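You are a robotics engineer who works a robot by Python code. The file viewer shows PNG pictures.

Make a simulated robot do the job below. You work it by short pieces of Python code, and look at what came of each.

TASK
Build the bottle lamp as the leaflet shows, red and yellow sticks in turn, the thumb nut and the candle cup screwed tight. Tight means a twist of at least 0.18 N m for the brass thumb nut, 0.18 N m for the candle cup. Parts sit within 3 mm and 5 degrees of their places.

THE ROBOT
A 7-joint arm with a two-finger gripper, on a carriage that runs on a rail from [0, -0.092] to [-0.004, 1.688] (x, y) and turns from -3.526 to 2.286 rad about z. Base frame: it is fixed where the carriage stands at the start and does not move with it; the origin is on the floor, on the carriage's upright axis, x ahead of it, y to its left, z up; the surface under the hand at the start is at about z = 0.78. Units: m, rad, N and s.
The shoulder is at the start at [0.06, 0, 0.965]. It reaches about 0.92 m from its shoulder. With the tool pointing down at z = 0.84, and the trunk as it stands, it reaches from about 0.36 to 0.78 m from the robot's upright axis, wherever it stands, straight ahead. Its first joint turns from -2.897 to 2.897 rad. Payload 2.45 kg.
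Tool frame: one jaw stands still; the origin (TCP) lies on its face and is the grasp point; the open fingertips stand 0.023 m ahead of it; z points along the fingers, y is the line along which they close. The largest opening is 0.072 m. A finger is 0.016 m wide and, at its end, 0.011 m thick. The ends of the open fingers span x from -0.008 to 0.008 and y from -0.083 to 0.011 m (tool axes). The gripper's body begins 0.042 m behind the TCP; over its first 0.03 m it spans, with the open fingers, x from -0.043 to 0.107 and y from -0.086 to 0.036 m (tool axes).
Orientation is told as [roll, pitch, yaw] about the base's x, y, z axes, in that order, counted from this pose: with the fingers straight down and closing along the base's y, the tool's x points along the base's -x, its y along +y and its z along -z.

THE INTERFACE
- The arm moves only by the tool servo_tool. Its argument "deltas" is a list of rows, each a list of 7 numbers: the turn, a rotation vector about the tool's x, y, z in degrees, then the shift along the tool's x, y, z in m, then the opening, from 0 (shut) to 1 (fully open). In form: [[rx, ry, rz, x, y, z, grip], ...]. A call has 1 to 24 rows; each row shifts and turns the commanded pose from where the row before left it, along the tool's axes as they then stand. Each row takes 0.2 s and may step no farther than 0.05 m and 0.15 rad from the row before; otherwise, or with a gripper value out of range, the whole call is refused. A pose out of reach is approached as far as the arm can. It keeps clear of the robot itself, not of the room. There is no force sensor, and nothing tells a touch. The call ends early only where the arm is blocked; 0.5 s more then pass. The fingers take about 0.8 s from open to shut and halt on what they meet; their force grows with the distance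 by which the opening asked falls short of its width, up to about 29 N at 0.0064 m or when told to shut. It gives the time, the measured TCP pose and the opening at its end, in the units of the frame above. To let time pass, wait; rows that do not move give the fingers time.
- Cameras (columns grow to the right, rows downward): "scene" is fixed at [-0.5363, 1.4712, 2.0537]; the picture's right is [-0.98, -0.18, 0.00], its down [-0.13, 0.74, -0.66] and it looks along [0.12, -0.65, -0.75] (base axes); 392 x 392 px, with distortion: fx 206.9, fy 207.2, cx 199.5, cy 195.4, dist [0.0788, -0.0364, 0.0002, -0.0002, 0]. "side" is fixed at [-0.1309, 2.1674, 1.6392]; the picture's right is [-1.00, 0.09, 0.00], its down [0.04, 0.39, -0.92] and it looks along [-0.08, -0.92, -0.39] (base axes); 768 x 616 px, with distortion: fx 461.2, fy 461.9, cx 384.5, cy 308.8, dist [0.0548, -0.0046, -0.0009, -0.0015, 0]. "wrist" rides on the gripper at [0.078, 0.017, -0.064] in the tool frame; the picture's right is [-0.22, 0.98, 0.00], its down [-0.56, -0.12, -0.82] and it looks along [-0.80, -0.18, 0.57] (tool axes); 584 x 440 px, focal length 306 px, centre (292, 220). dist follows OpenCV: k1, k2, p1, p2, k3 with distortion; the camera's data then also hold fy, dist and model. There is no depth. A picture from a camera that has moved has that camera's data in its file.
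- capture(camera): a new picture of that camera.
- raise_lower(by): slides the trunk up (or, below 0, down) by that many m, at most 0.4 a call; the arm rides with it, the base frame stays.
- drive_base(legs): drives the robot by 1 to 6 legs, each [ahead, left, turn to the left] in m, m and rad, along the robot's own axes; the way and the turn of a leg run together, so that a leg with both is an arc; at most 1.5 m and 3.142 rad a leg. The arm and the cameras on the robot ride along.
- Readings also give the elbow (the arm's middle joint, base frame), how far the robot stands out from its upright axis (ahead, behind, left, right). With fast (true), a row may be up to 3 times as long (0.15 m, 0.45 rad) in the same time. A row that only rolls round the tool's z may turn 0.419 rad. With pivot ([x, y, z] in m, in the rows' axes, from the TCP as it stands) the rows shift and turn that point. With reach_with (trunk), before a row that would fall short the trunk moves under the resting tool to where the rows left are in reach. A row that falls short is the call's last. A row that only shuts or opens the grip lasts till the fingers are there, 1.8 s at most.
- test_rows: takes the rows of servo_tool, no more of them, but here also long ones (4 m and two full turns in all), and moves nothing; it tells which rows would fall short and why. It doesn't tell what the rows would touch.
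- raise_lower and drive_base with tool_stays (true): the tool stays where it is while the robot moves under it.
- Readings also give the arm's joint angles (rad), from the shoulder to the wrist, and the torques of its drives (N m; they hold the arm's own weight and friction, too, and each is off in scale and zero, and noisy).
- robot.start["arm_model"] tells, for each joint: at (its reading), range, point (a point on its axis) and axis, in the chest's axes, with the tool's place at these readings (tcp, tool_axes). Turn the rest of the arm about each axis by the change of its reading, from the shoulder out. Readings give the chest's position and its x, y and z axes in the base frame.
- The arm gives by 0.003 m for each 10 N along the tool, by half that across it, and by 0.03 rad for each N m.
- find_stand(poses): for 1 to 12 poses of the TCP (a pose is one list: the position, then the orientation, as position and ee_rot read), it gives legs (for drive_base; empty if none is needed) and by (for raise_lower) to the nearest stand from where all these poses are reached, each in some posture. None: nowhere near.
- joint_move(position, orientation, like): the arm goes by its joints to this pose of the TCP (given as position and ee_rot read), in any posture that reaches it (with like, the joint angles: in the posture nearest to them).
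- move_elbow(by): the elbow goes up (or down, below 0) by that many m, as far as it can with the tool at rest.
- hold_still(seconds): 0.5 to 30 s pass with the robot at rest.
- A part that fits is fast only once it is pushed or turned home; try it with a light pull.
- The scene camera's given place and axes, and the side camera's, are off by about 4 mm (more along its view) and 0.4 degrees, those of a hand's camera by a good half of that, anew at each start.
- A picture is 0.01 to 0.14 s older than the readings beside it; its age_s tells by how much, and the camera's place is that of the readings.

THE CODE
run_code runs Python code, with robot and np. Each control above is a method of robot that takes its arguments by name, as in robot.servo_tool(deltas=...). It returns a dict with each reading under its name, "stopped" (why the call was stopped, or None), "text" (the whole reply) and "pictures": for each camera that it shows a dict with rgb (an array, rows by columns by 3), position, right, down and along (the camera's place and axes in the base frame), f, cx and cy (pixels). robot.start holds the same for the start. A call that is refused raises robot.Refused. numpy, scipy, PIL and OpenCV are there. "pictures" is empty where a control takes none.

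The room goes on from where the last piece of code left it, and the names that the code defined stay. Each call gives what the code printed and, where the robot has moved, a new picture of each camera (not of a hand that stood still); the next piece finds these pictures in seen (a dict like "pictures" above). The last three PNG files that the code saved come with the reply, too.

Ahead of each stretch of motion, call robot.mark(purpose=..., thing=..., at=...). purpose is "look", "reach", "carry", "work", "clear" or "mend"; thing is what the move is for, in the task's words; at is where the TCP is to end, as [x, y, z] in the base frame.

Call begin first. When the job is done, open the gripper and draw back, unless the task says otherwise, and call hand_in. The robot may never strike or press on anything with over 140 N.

Request:
begin()

```text
The code runs in /workdir/runs/start0.
time: 0.0
position: [0.4663, -0.0689, 1.027]
ee_rot: [0.001, 0.0, 0.0]
gripper_width: 0.0719
joint angles: [-0.168, 0.216, -0.394, 1.95, -0.22, 1.166, -0.59]
joint torques: [0.67, -13.96, -0.24, -7.19, -0.25, -0.05, -0.15]
elbow: [0.1832, 0.0087, 1.3548]
trunk travel left (down, up): [-0.448, 0.142]
robot x, y, heading: [-0.002, -0.0025, 0.004]
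stands out: [0.528, 0.228, 1.898, 0.303]
chest position: [0.0009, 0.0003, 0.9646]
chest axes: [[1.0, 0.0, 0.0], [0.0, 1.0, 0.0], [0.0, 0.0, 1.0]]
at 0 s; pictures: scene, wrist, side
```

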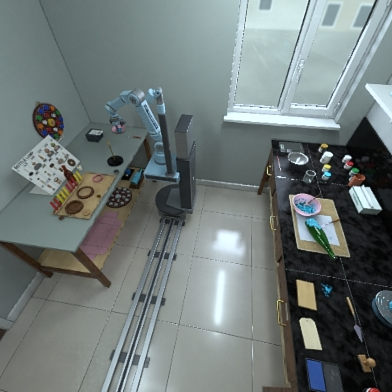

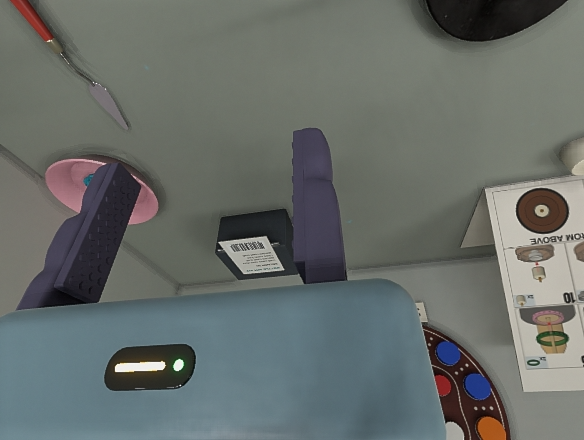

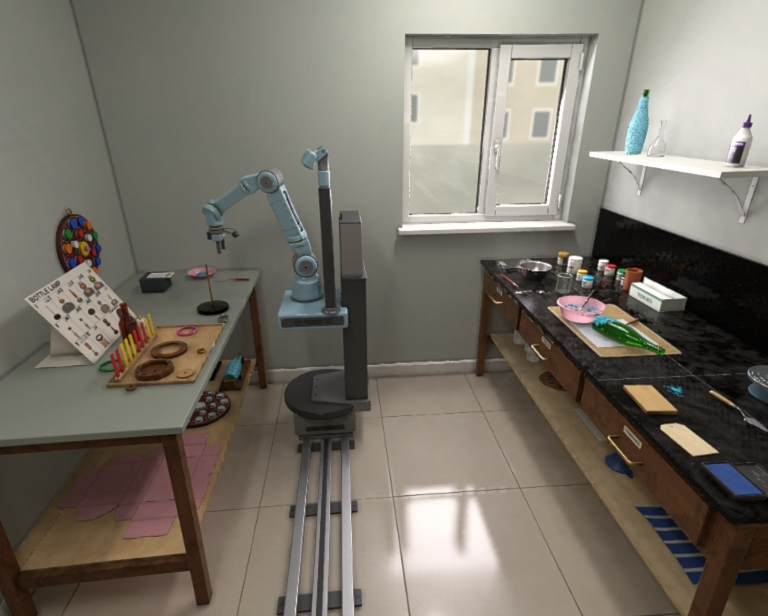

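```python
import numpy as np, cv2, json
from PIL import Image
print(robot.start.keys())
print(robot.start['text'])
print(robot.start['arm_model'])
for k,v in robot.start['pictures'].items():
    print(k,{a:b for a,b in v.items() if a!='rgb'})
def crop(p,x0,y0,x1,y1,s,name):
    im=Image.fromarray(p['rgb'] if isinstance(p,dict) else p).crop((x0,y0,x1,y1))
    im=im.resize((int((x1-x0)*s),int((y1-y0)*s)),Image.BICUBIC); im.save(name); return im
P=robot.start['pictures']
crop(P['side'],10,240,270,410,5,'a.png')
crop(P['scene'],0,110,150,250,7,'b.png')
crop(P['wrist'],430,120,584,400,4,'c.png')
```

```text
dict_keys(['stopped', 'text', 'time', 'position', 'ee_rot', 'gripper_width', 'joint angles', 'joint torques', 'elbow', 'trunk travel left (down, up)', 'robot x, y, heading', 'stands out', 'chest position', 'chest axes', 'pictures', 'arm_model'])
time: 0.0
position: [0.4663, -0.0689, 1.027]
ee_rot: [0.001, 0.0, 0.0]
gripper_width: 0.0719
joint angles: [-0.168, 0.216, -0.394, 1.95, -0.22, 1.166, -0.59]
joint torques: [0.67, -13.96, -0.24, -7.19, -0.25, -0.05, -0.15]
elbow: [0.1832, 0.0087, 1.3548]
trunk travel left (down, up): [-0.448, 0.142]
robot x, y, heading: [-0.002, -0.0025, 0.004]
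stands out: [0.528, 0.228, 1.898, 0.303]
chest position: [0.0009, 0.0003, 0.9646]
chest axes: [[1.0, 0.0, 0.0], [0.0, 1.0, 0.0], [0.0, 0.0, 1.0]]
{'at': [-0.16842, 0.21607, -0.39462, 1.95006, -0.22026, 1.16605, -0.5901], 'range': [[-2.86234, 2.86234], [-1.46608, 2.05949], [-2.56563, 2.56563], [0.03491, 2.56563], [-2.86234, 2.86234], [-2.86234, 2.86234], [-3.00197, 3.00197]], 'point': [[0.06, 0.0, -0.1684], [0.06, 0.0, 0.0], [0.0857, 0.0044, 0.1189], [0.1823, 0.0059, 0.3889], [0.287, -0.0194, 0.3642], [0.465, -0.069, 0.244], [0.465, -0.069, 0.174]], 'axis': [[0.0, 0.0, -1.0], [-0.1676, 0.9859, 0.0], [0.2113, 0.0359, 0.9768], [0.2154, 0.973, -0.0824], [0.8074, -0.2249, -0.5454], [0.482, 0.7194, -0.5002], [0.0, -0.0001, -1.0]], 'slides': [False, False, False, False, False, False, False], 'tcp': [0.465, -0.069, 0.0624], 'tool_axes': [[-1.0, 0.0001, 0.0], [0.0001, 1.0, -0.0001], [0.0, -0.0001, -1.0]]}
scene {'position': array([-0.5363,  1.4712,  2.0537]), 'right': array([-0.984 , -0.1782,  0.    ]), 'down': array([-0.1341,  0.7406, -0.6585]), 'along': array([ 0.1173, -0.6479, -0.7526]), 'f': 206.9, 'cx': 199.5, 'cy': 195.4, 'fy': 207.2, 'dist': array([ 0.0788, -0.0364,  0.0002, -0.0002,  0.    ]), 'model': 'radial', 'age_s': 0.073}
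wrist {'position': array([ 0.3873, -0.0506,  1.0915]), 'right': array([0.2182, 0.9759, 0.    ]), 'down': array([ 0.5583, -0.1249,  0.8202]), 'along': array([ 0.8004, -0.179 , -0.5721]), 'f': 306.3, 'cx': 292.0, 'cy': 220.0, 'age_s': 0.053}
side {'position': array([-0.1309,  2.1674,  1.6392]), 'right': array([-0.996 ,  0.0898,  0.    ]), 'down': array([ 0.0354,  0.3931, -0.9188]), 'along': array([-0.0825, -0.9151, -0.3947]), 'f': 461.2, 'cx': 384.5, 'cy': 308.8, 'fy': 461.9, 'dist': array([ 0.0548, -0.0046, -0.0009, -0.0015,  0.    ]), 'model': 'radial', 'age_s': 0.048}
at 0 s; pictures: a.png, b.png, c.png
```

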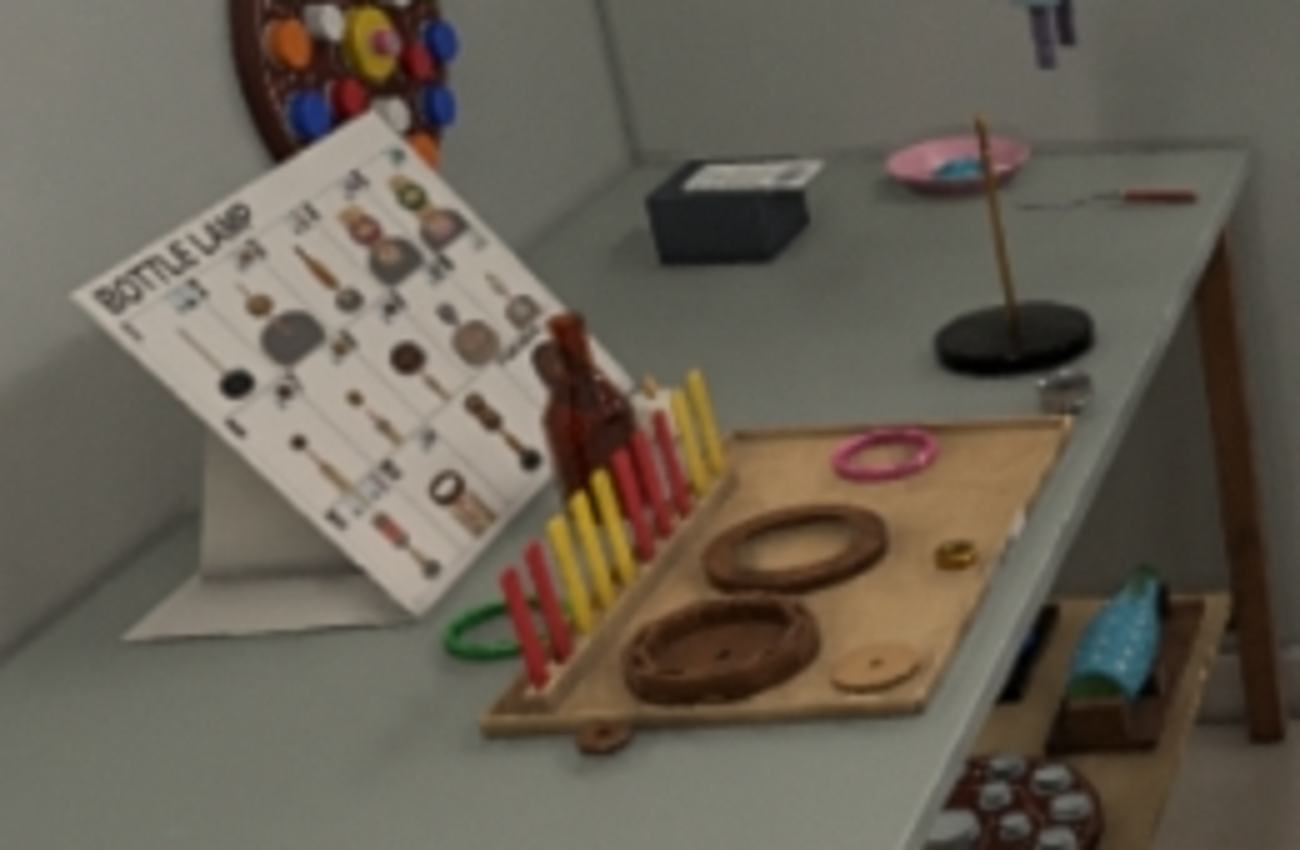

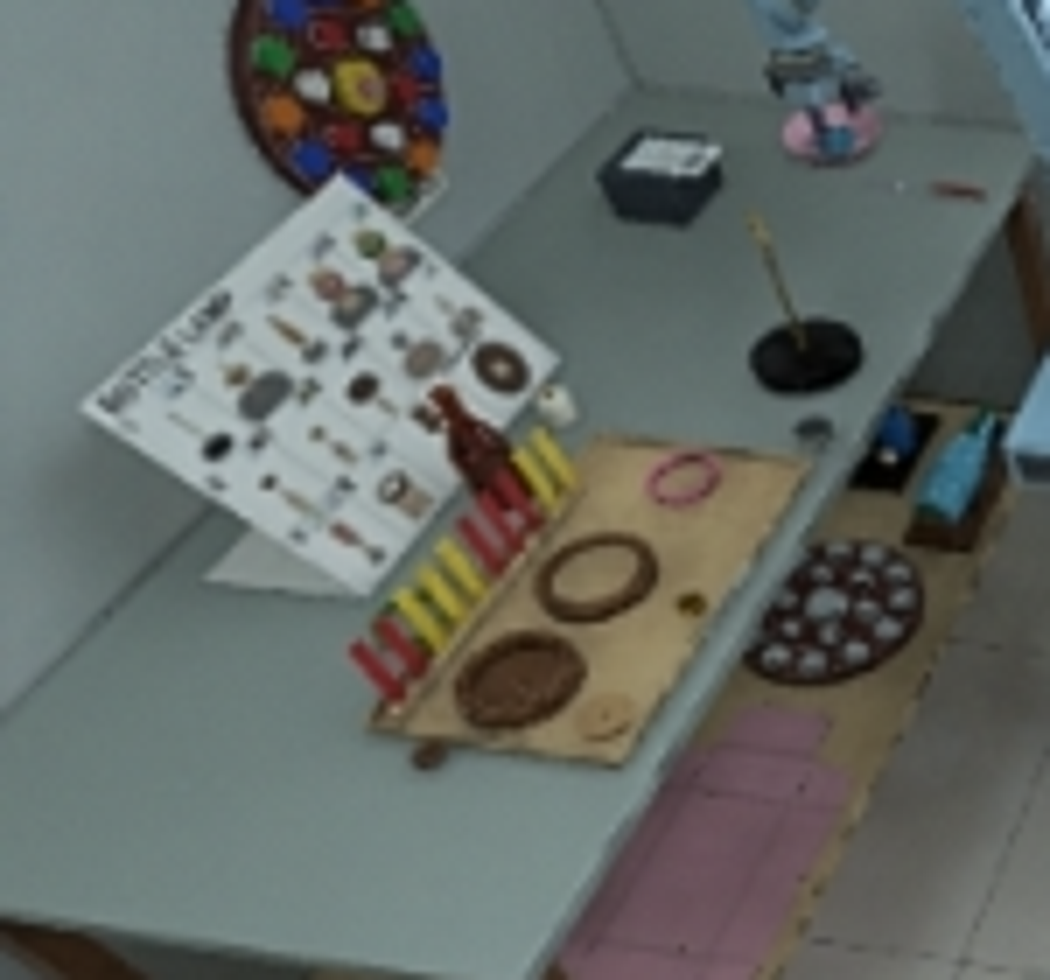

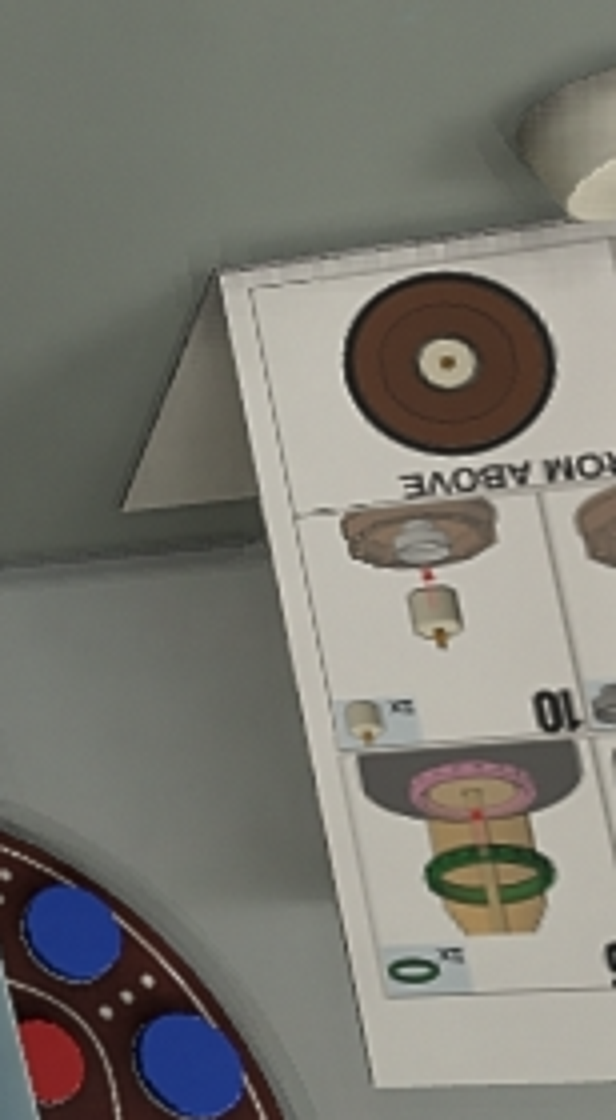

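```python
from scipy.spatial.transform import Rotation as Rot
def ray(p,u,v):
    f=p['f']; fy=p.get('fy',f)
    if 'dist' in p and p['dist'] is not None:
        K=np.array([[f,0,p['cx']],[0,fy,p['cy']],[0,0,1.]])
        x,y=cv2.undistortPoints(np.array([[[u,v]]],float),K,np.array(p['dist'],float)).ravel()
    else: x,y=(u-p['cx'])/f,(v-p['cy'])/fy
    d=x*np.array(p['right'])+y*np.array(p['down'])+np.array(p['along'])
    return np.array(p['position'],float),d/np.linalg.norm(d)
def proj(p,X):
    X=np.atleast_2d(np.array(X,float))-np.array(p['position'])
    c=np.stack([X@np.array(p['right']),X@np.array(p['down']),X@np.array(p['along'])],1)
    x=c[:,0]/c[:,2];y=c[:,1]/c[:,2]
    if 'dist' in p and p['dist'] is not None:
        k1,k2,p1,p2,k3=p['dist']; r2=x*x+y*y; k=1+k1*r2+k2*r2**2+k3*r2**3
        x,y=x*k+2*p1*x*y+p2*(r2+2*x*x), y*k+p1*(r2+2*y*y)+2*p2*x*y
    return np.stack([p['f']*x+p['cx'],p.get('fy',p['f'])*y+p['cy']],1).squeeze()
def onz(p,u,v,z):
    o,d=ray(p,u,v); return o+d*(z-o[2])/d[2]
def tri(*obs):
    A=np.zeros((3,3));b=np.zeros(3);rs=[]
    for p,u,v in obs:
        o,d=ray(p,u,v);M=np.eye(3)-np.outer(d,d);A+=M;b+=M@o;rs.append((o,M))
    X=np.linalg.solve(A,b); return X,[round(float(np.linalg.norm(M@(X-o))),4) for o,M in rs]
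np.set_printoptions(precision=4,suppress=True,linewidth=160)
sd=lambda x,y:(P['side'],10+x/5-.5,240+y/5-.5)
sc=lambda x,y:(P['scene'],x/7-.5,110+y/7-.5)
for n,a,b in [('leaf TL',(72,295),(80,407)),('leaf TR',(375,112),(342,175)),('leaf BL',(417,615),(367,595)),('rodtop',(980,118),(755,215)),('rodbase',(1012,325),(803,345)),
 ('cup',(1065,385),(815,430)),('pink',(886,452),(685,478)),('ring',(795,545),(597,577)),('dish',(722,645),(520,680)),('disc',(877,664),(603,717)),('nut',(955,552),(692,603)),('small',(604,735),(428,756)),('bottletop',(567,320),(440,393)),('candle',(650,385),(555,393)),
 ('stick0',(510,572),(357,648)),('stick9',(695,373),(540,432)),('tray1',(483,725),(367,727)),('tray2',(920,710),(622,765)),('tray3',(1070,420),(812,462))]:
    print(n,*tri(sd(*a),sc(*b)))
print('leaf BR',onz(P['wrist'],485,188,.78), onz(P['scene'],560/7,110+360/7,.78))
print('green',onz(*sd(500,630),.785))
```

```text
leaf TL [0.9376 0.5981 1.0535] [0.011, 0.011]
leaf TR [0.9477 0.1858 1.0529] [0.0124, 0.0124]
leaf BL [0.79   0.5911 0.796 ] [0.01, 0.01]
rodtop [0.4938 0.1115 1.0127] [0.0108, 0.0108]
rodbase [0.4967 0.1132 0.8148] [0.0131, 0.0131]
cup [0.4136 0.2633 0.8155] [0.0101, 0.0101]
pink [0.5357 0.3613 0.804 ] [0.0105, 0.0105]
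ring [0.551  0.5296 0.8069] [0.0093, 0.0093]
dish [0.5499 0.6799 0.808 ] [0.009, 0.009]
disc [0.4408 0.7087 0.8043] [0.0106, 0.0106]
nut [0.4323 0.5441 0.8024] [0.0095, 0.0095]
small [0.5877 0.7822 0.803 ] [0.0092, 0.0092]
bottletop [0.7266 0.4212 0.9554] [0.0121, 0.0121]
candle [0.7437 0.2725 0.8315] [0.0075, 0.0075]
stick0 [0.6477 0.7276 0.8978] [0.0093, 0.0093]
stick9 [0.6493 0.4053 0.8989] [0.0095, 0.0095]
tray1 [0.6716 0.7584 0.8011] [0.0091, 0.0091]
tray2 [0.4007 0.7538 0.792 ] [0.0094, 0.0094]
tray3 [0.4026 0.3046 0.801 ] [0.0106, 0.0106]
leaf BR [0.8038 0.162  0.78  ] [0.8305 0.16   0.78  ]
green [0.7195 0.6126 0.785 ]
at 0 s; pictures: none, as the robot has not moved
```

```python
import pickle, os
R0=np.diag([-1.,1,-1])
def Rof(rpy): return Rot.from_euler('xyz',rpy).as_matrix()@R0
def rpyof(R): return Rot.from_matrix(R@R0.T).as_euler('xyz')
def RD(yaw,pitch=0,roll=0): return Rof(np.radians([roll,pitch,yaw]))
class S: pass
S.last=robot.start; S.p=np.array(robot.start['position'],float); S.R=Rof(robot.start['ee_rot']); S.g=1.0
LOG=[]
def meas(r=None):
    r=r or S.last
    return np.array(r['position'],float),Rof(r['ee_rot'])
def status(r):
    p,R=meas(r)
    print('t',r['time'],'stop',r['stopped'],'p',p,'rpy',np.degrees(r['ee_rot']).round(2),'w',r['gripper_width'],'| err mm',((p-S.p)*1000).round(1),'deg',np.degrees(Rot.from_matrix(R@S.R.T).as_rotvec()).round(2))
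    print('   q',r['joint angles'],'tau',r['joint torques'],'chest',r['chest position'])
def rows_for(poses,p=None,R=None):
    p=S.p.copy() if p is None else p; R=S.R.copy() if R is None else R; rows=[]
    for (q,Q,g) in poses:
        rv=np.degrees(Rot.from_matrix(R.T@Q).as_rotvec()); d=R.T@(q-p)
        rows.append([*map(float,rv),*map(float,d),float(g)]); p,R=np.array(q,float),Q
    return rows
def seg(p,R,g,q,Q,h,v=0.04,w=0.12,n=None):
    rv=Rot.from_matrix(Q@R.T).as_rotvec()
    n=n or max(1,int(np.ceil(max(np.linalg.norm(q-p)/v,np.linalg.norm(rv)/w)-1e-9)))
    return [(p+(q-p)*i/n,Rot.from_rotvec(rv*i/n).as_matrix()@R,g+(h-g)*i/n) for i in range(1,n+1)]
def path(*wps,start=None):
    p,R,g=start or (S.p,S.R,S.g); out=[]
    for wp in wps:
        q=np.array(wp['p'],float) if 'p' in wp else p; Q=wp.get('R',R); h=wp.get('g',g)
        out+=seg(p,R,g,q,Q,h,wp.get('v',0.04),wp.get('w',0.12),wp.get('n')); p,R,g=q,Q,h
    return out
def run(poses,quiet=False,**kw):
    r=None
    for i in range(0,len(poses),24):
        ch=poses[i:i+24]
        r=robot.servo_tool(deltas=rows_for(ch),**kw); S.last=r
        S.p,S.R,S.g=np.array(ch[-1][0],float),ch[-1][1],ch[-1][2]
        LOG.append({k:v for k,v in r.items() if k!='pictures'})
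        if r['stopped']: print('STOPPED',r['text']); break
    if not quiet: status(r)
    return r
def test(poses):
    p,R=S.p,S.R
    r=robot.test_rows(deltas=rows_for(poses)); print(r['text']); return r
PICS={}
def snap(name,cam='wrist'):
    r=robot.capture(camera=cam); p=r['pictures'][cam]
    p=dict(p); p['tp'],p['tR']=meas(S.last); p['w']=S.last['gripper_width']; PICS[name]=p
    return p
def show(p,name,s=2,rot=True):
    im=Image.fromarray(p['rgb']); im=im.resize((int(im.width*s),int(im.height*s)),Image.BICUBIC)
    if rot: im=im.rotate(180)
    im.save(name)
w0=dict(P['wrist']); w0['tp'],w0['tR']=meas(robot.start); PICS['w0']=w0
CAMP=w0['tR'].T@(w0['position']-w0['tp']); CAMR=w0['tR'].T@np.stack([w0['right'],w0['down'],w0['along']],1)
print(CAMP,CAMR)
Rl=RD(12.6,-8)
print('cam axis',Rl@CAMR[:,2])
pl=np.array([0.60,0.39,1.13])-Rl@CAMP
print(pl)
robot.mark(purpose='look',thing='leaflet',at=pl.tolist())
r=run(path(dict(p=pl-[0,0.40,0],R=Rl)))
r=robot.drive_base(legs=[[0,0.40,0]]); S.last=r; print(r['text'])
S.p,S.R=meas(r)
p=snap('leaf1'); show(p,'a.png',2.5)
```

```text
[ 0.079   0.0184 -0.0645] [[-0.2182 -0.5583 -0.8004]
 [ 0.9759 -0.1241 -0.1796]
 [ 0.001  -0.8203  0.5719]]
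cam axis [ 0.8904  0.015  -0.455 ]
[0.6891 0.3911 1.0771]
t 1.7 stop None p [ 0.6871 -0.0089  1.0779] rpy [-0.17 -7.79 12.72] w 0.0719 | err mm [-2.  -0.   0.8] deg [-0.21  0.17  0.1 ]
   q [-0.106, 0.665, -0.26, 1.056, -0.255, 1.56, -0.812] tau [0.27, -24.37, -1.16, -7.46, -0.08, -0.26, -0.06] chest [0.0007, 0.0002, 0.9646]
time: 4.5
position: [0.6866, 0.3949, 1.0771]
ee_rot: [-0.003, -0.138, 0.221]
gripper_width: 0.0719
joint angles: [-0.106, 0.661, -0.26, 1.059, -0.253, 1.557, -0.808]
joint torques: [0.5, -24.55, -1.41, -7.99, -0.2, -0.17, -0.03]
elbow: [0.3381, 0.4243, 1.2626]
trunk travel left (down, up): [-0.448, 0.142]
robot x, y, heading: [-0.0043, 0.403, 0.003]
stands out: [0.726, 0.228, 1.496, 0.705]
chest position: [-0.0014, 0.4021, 0.9644]
chest axes: [[1.0, 0.0001, 0.0], [-0.0001, 1.0, -0.0001], [0.0, 0.0001, 1.0]]
at 4 s; pictures: scene, wrist, side, a.png
```

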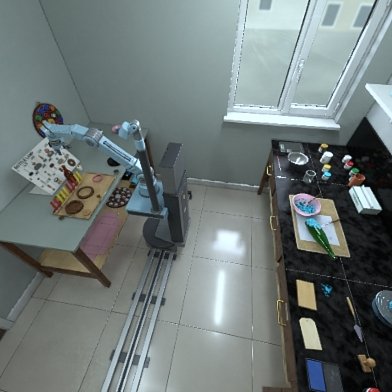

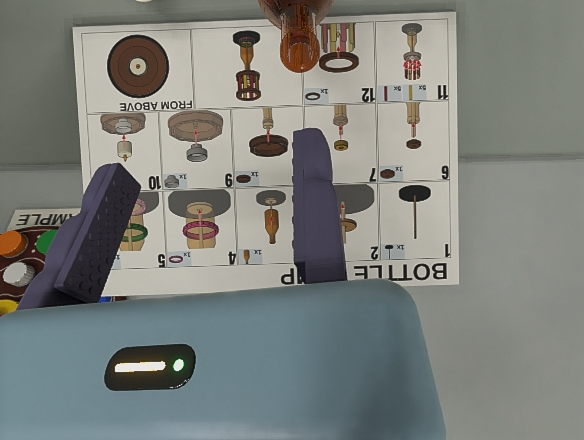

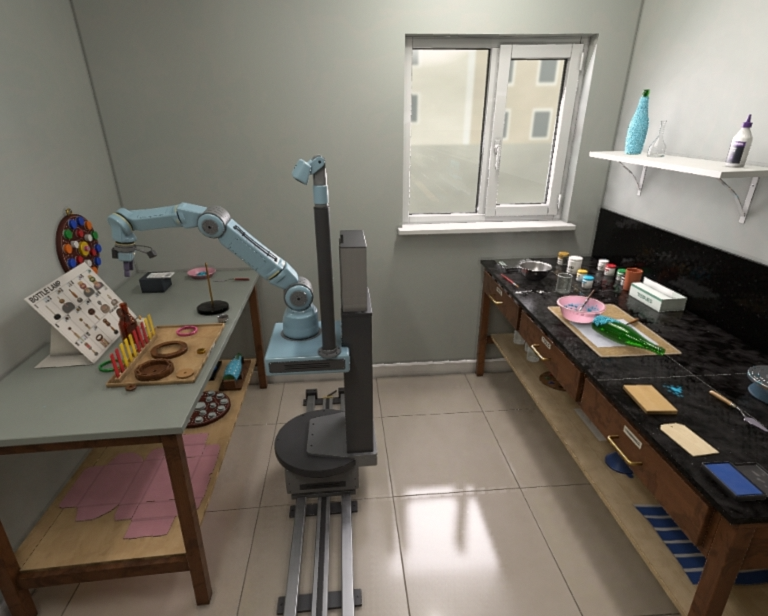

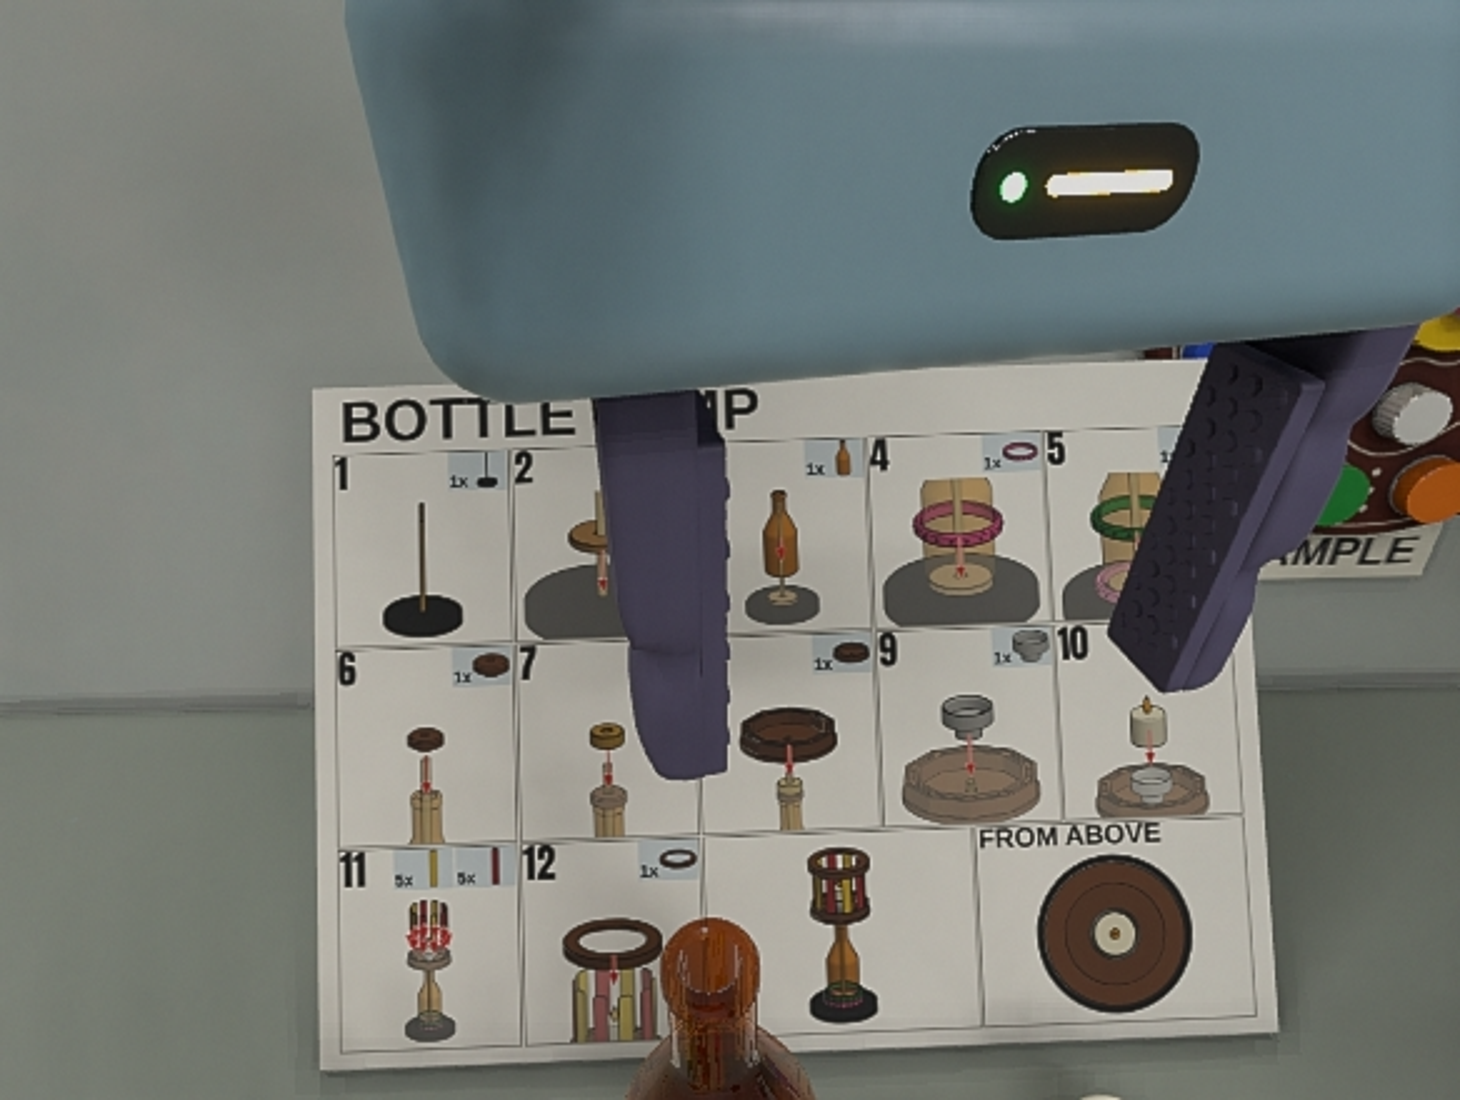

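```python
def snap(name,cam='wrist',n=4):
    acc=0
    for i in range(n):
        r=robot.capture(camera=cam); p=r['pictures'][cam]; acc=acc+p['rgb'].astype(float)
    p=dict(p); p['rgb']=np.clip(acc/n+.5,0,255).astype(np.uint8); p['tp'],p['tR']=meas(S.last); p['w']=S.last['gripper_width']; p['q']=S.last['joint angles']; PICS[name]=p
    return p
p=snap('leaf1',n=6)
print({a:b for a,b in p.items() if a!='rgb'})
print(p['tR'].T@(p['position']-p['tp']), p['tR'].T@np.stack([p['right'],p['down'],p['along']],1))
im=p['rgb'][::-1,::-1]
crop(im,125,255,325,430,7,'a.png'); crop(im,280,245,515,420,6,'b.png'); crop(im,200,165,480,265,5,'c.png')
```

```text
{'position': array([0.5975, 0.3938, 1.1299]), 'right': array([-0.0033,  0.9996,  0.027 ]), 'down': array([ 0.4579, -0.0224,  0.8887]), 'along': array([ 0.889 ,  0.0153, -0.4576]), 'f': 306.3, 'cx': 292.0, 'cy': 220.0, 'age_s': 0.043, 'tp': array([0.6866, 0.3949, 1.0771]), 'tR': array([[-0.9664, -0.2188,  0.1349],
       [-0.2171,  0.9758,  0.0272],
       [-0.1376, -0.003 , -0.9905]]), 'w': 0.0719, 'q': [-0.106, 0.661, -0.26, 1.059, -0.253, 1.557, -0.808]}
[ 0.0791  0.0183 -0.0643] [[-0.2176 -0.5599 -0.7995]
 [ 0.976  -0.1247 -0.1782]
 [ 0.     -0.8191  0.5736]]
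at 4 s; pictures: a.png, b.png, c.png
```

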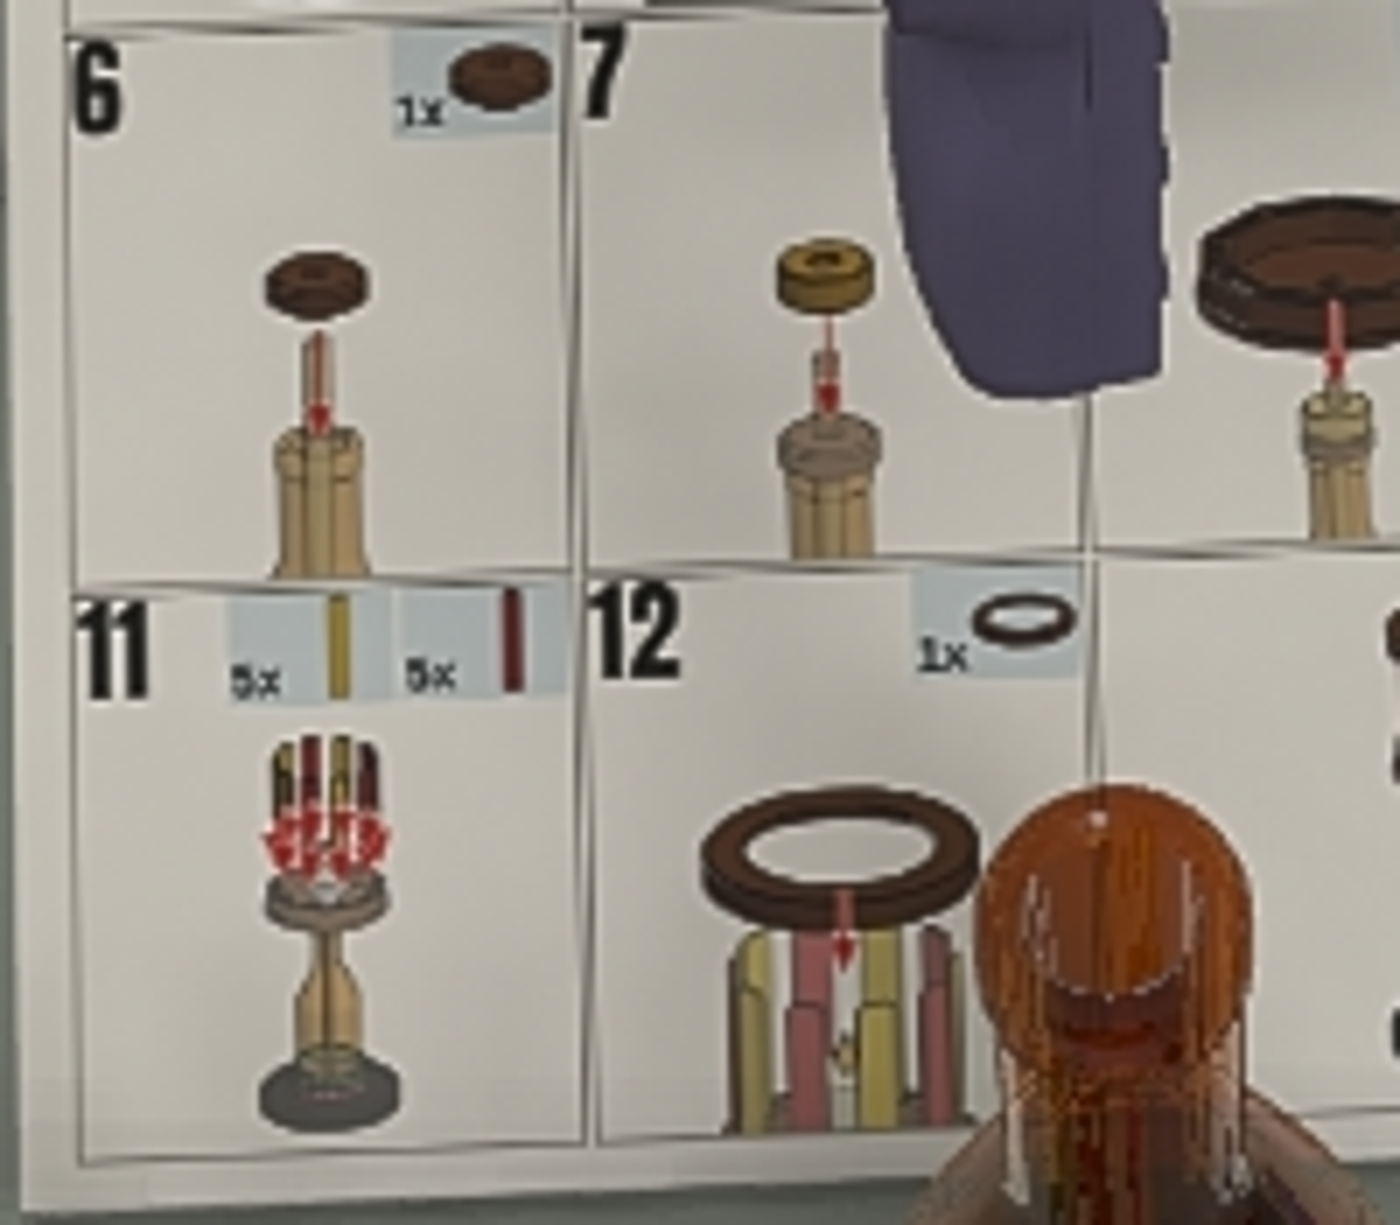

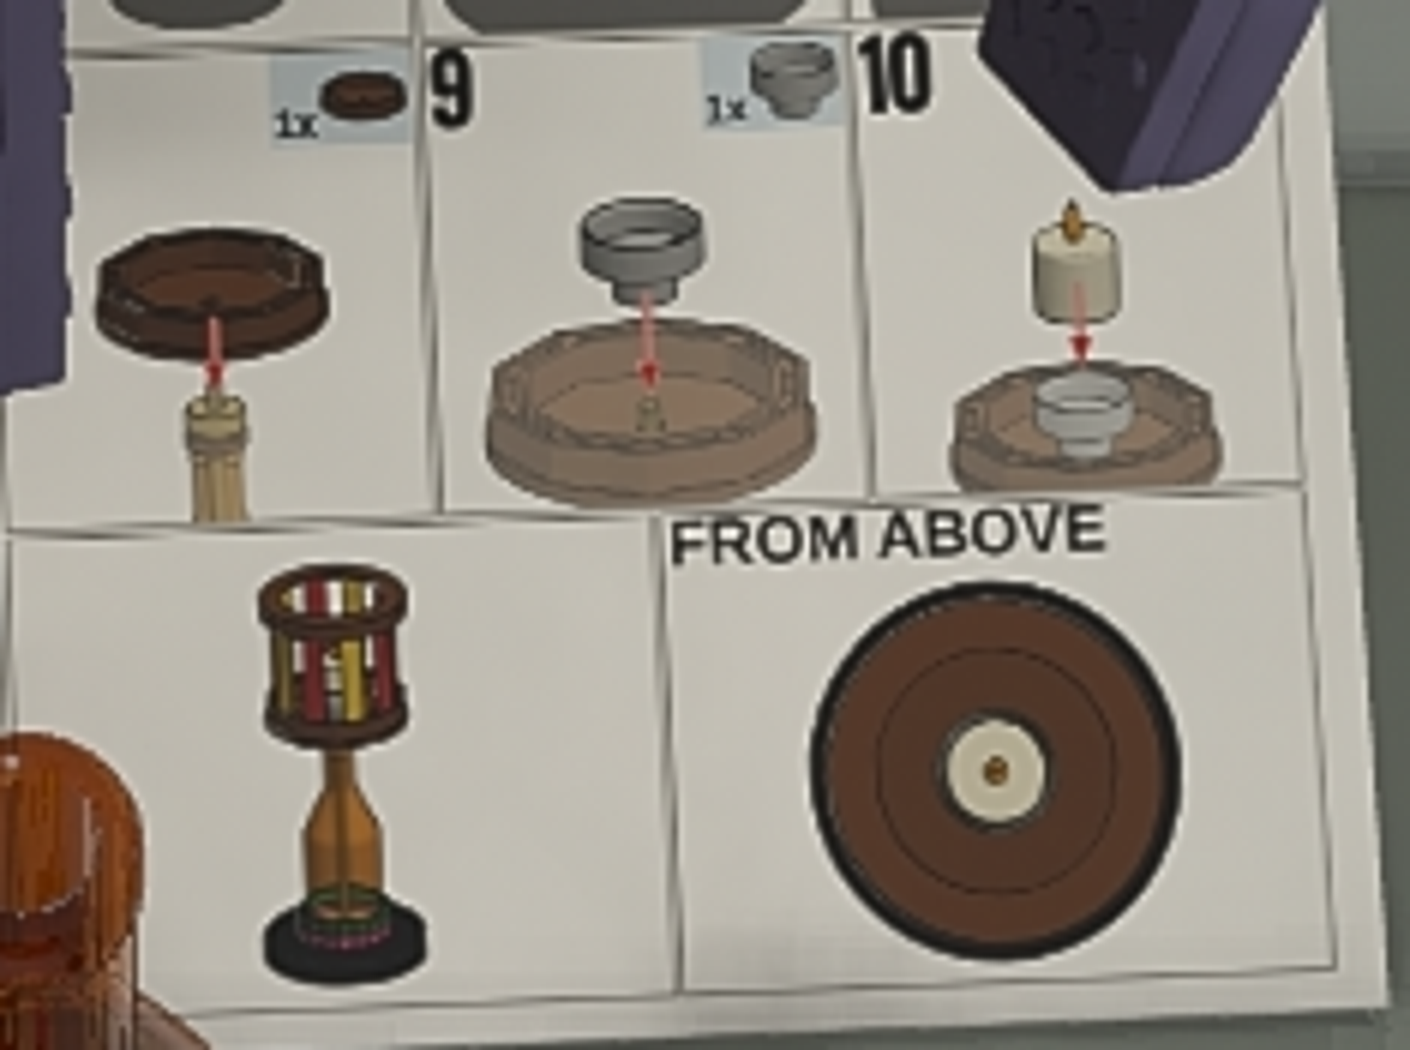

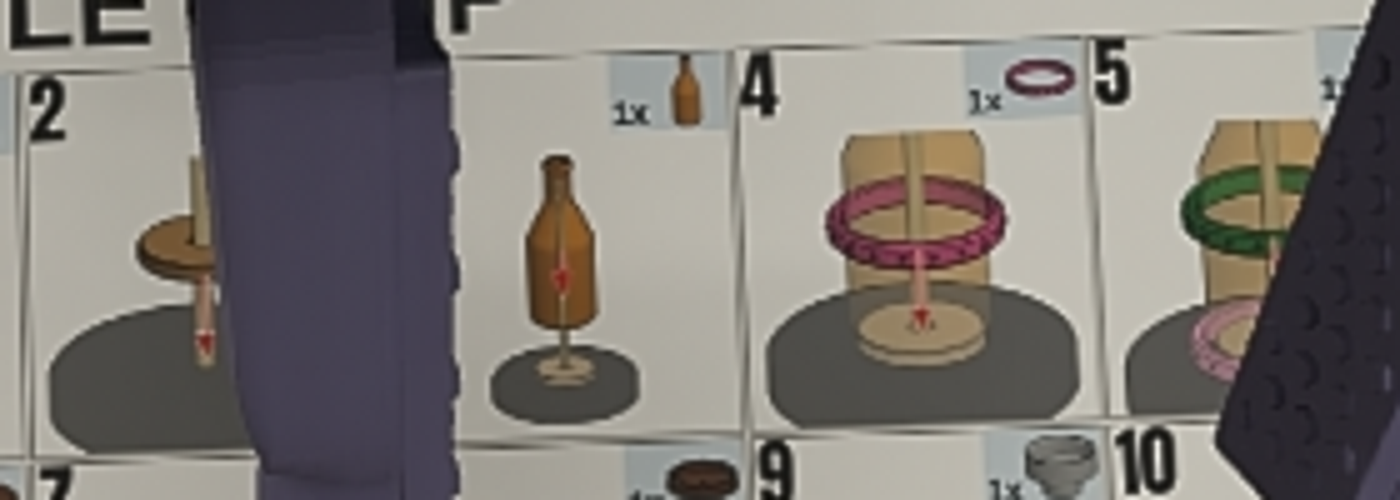

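```python
def flow(wps,v=0.04,w=0.12,blend=0.05,start=None,ease=True):
    """smooth rows through waypoints (p,R,g); corners rounded"""
    W=[start or (S.p,S.R,S.g)]
    for wp in wps:
        p,R,g=W[-1]
        W.append((np.array(wp['p'],float) if 'p' in wp else p, wp.get('R',R), wp.get('g',g)))
    def lerp(a,b,t):
        rv=Rot.from_matrix(b[1]@a[1].T).as_rotvec()
        return (a[0]+(b[0]-a[0])*t,Rot.from_rotvec(rv*t).as_matrix()@a[1],a[2]+(b[2]-a[2])*t)
    dense=[W[0]]; cur=W[0]
    for i in range(1,len(W)):
        b=wps[i-1].get('b',blend)
        if i<len(W)-1 and b>0:
            l0=np.linalg.norm(W[i][0]-W[i-1][0])+1e-9; l1=np.linalg.norm(W[i+1][0]-W[i][0])+1e-9
            A=lerp(W[i],W[i-1],min(.5,b/l0)); B=lerp(W[i],W[i+1],min(.5,b/l1))
            dense+=[lerp(cur,A,t) for t in np.linspace(0,1,40)[1:]]
            dense+=[lerp(lerp(A,W[i],t),lerp(W[i],B,t),t) for t in np.linspace(0,1,20)[1:]]
            cur=B
        else:
            dense+=[lerp(cur,W[i],t) for t in np.linspace(0,1,40)[1:]]; cur=W[i]
    s=[0]
    for a,b in zip(dense[:-1],dense[1:]):
        s.append(s[-1]+max(np.linalg.norm(b[0]-a[0])/v,np.linalg.norm(Rot.from_matrix(b[1]@a[1].T).as_rotvec())/w,1e-9))
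    s=np.array(s); L=s[-1]
    if ease and L>1.5:
        n=int(np.ceil(L+1)); st=np.ones(n); st[0]=st[-1]=.5
    else:
        n=max(1,int(np.ceil(L-1e-6))); st=np.ones(n)
    ts=np.cumsum(st)/st.sum()*L; out=[]
    for t in ts:
        k=min(max(np.searchsorted(s,t),1),len(s)-1)
        out.append(lerp(dense[k-1],dense[k],float(np.clip((t-s[k-1])/(s[k]-s[k-1]),0,1))))
    out[-1]=W[-1]
    return out
def sync(): S.p,S.R=meas()
robot.mark(purpose='reach',thing='tan disc',at=[0.44,0.735,0.81])
r=run(flow([dict(p=[0.52,0.58,1.0],R=RD(8,8))]))
p=snap('t1'); show(p,'a.png',2.5)
```

```text
t 6.5 stop None p [0.5173 0.5814 0.9992] rpy [-0.29  7.96  7.96] w 0.0719 | err mm [-2.7  1.4 -0.8] deg [-0.28 -0.07  0.  ]
   q [-0.527, 0.476, -0.237, 1.632, -0.264, 1.405, -0.291] tau [0.91, -20.45, -0.26, -7.69, -0.25, 0.15, -0.07] chest [-0.0013, 0.4025, 0.9644]
at 6 s; pictures: scene, wrist, side, a.png
```

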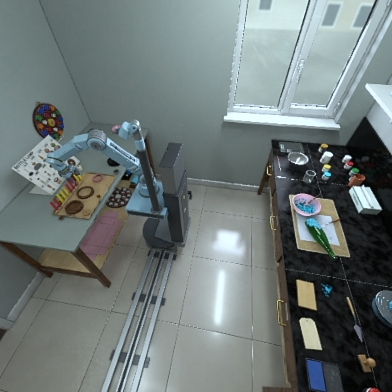

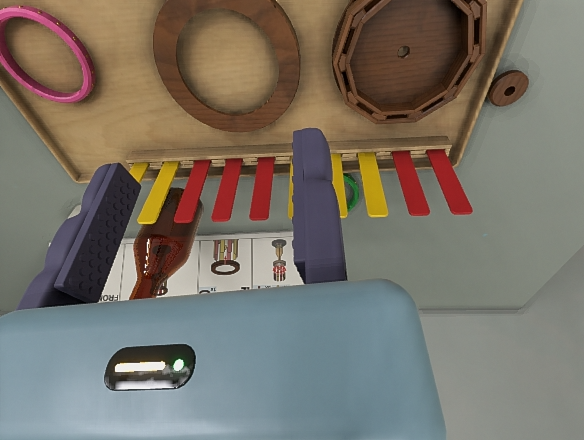

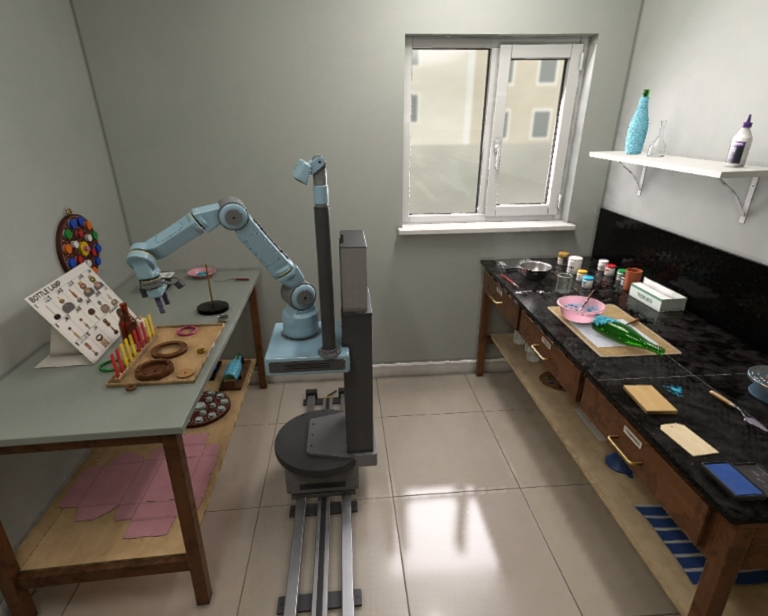

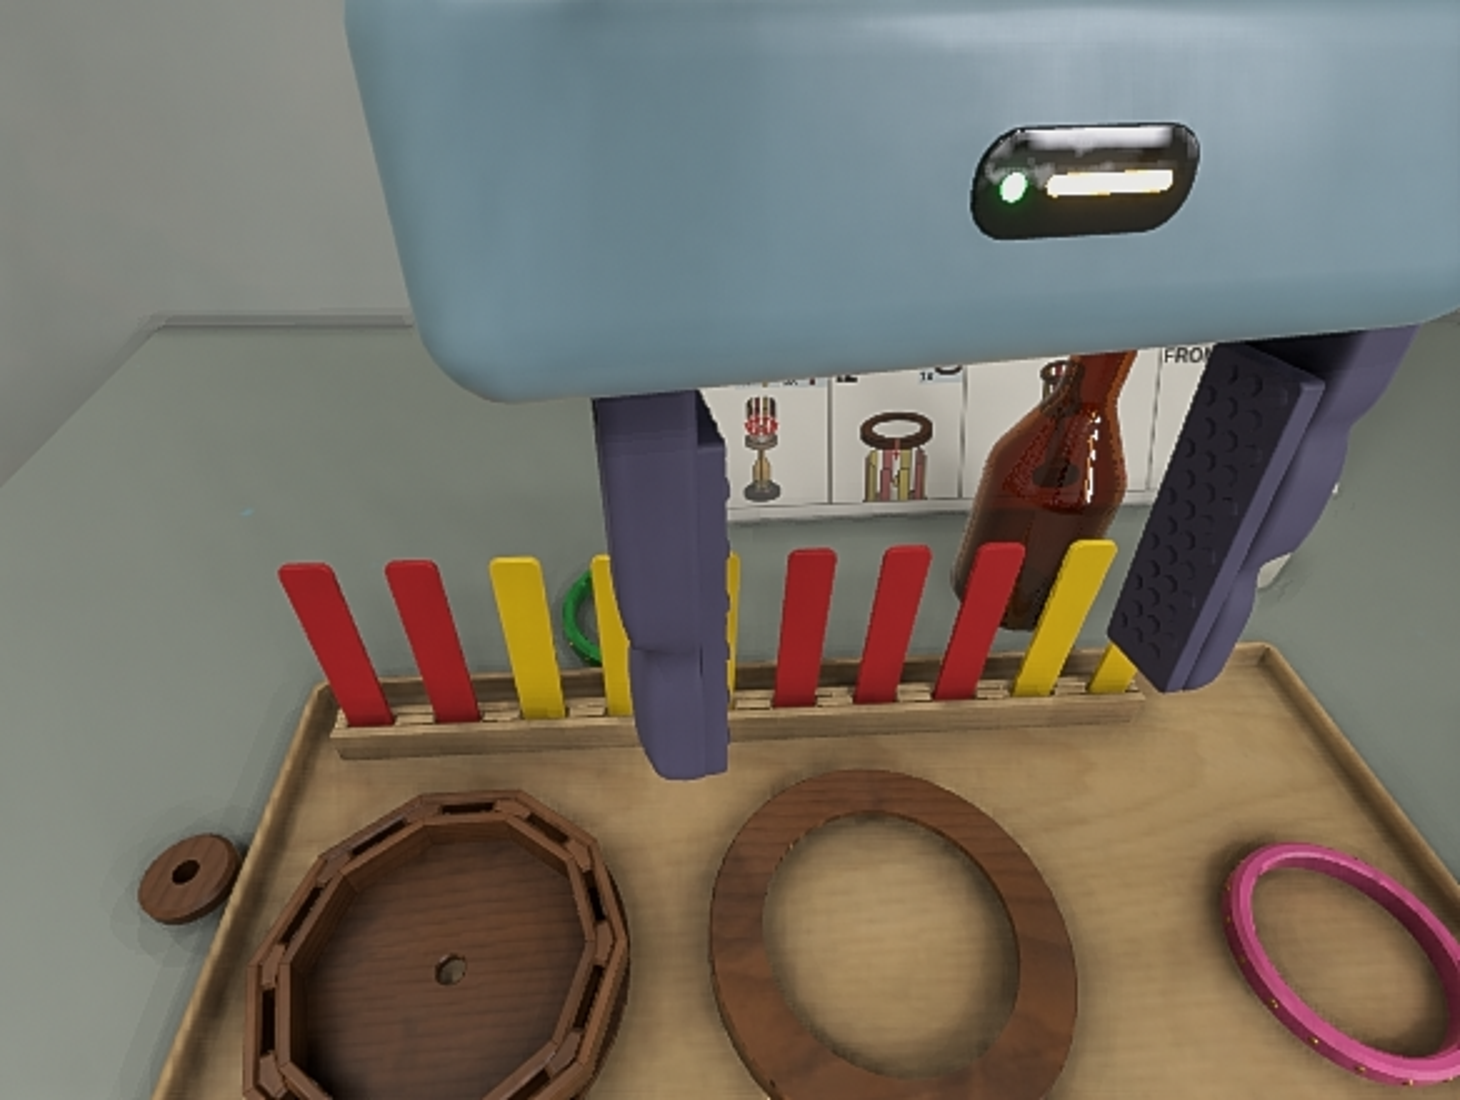

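```python
sync()
r=run(flow([dict(p=[0.44,0.738,0.885],R=RD(0))]))
p=snap('t2'); show(p,'a.png',2.5)
```

```text
t 8.3 stop None p [0.4432 0.7378 0.8872] rpy [0.46 0.   0.  ] w 0.0719 | err mm [ 3.2 -0.2  2.2] deg [0.46 0.   0.  ]
   q [-0.895, 0.607, -0.251, 1.796, -0.019, 0.885, 0.3] tau [0.31, -21.78, -1.2, -5.88, -0.18, 0.11, 0.07] chest [-0.0013, 0.4026, 0.9647]
at 8 s; pictures: scene, wrist, side, a.png
```

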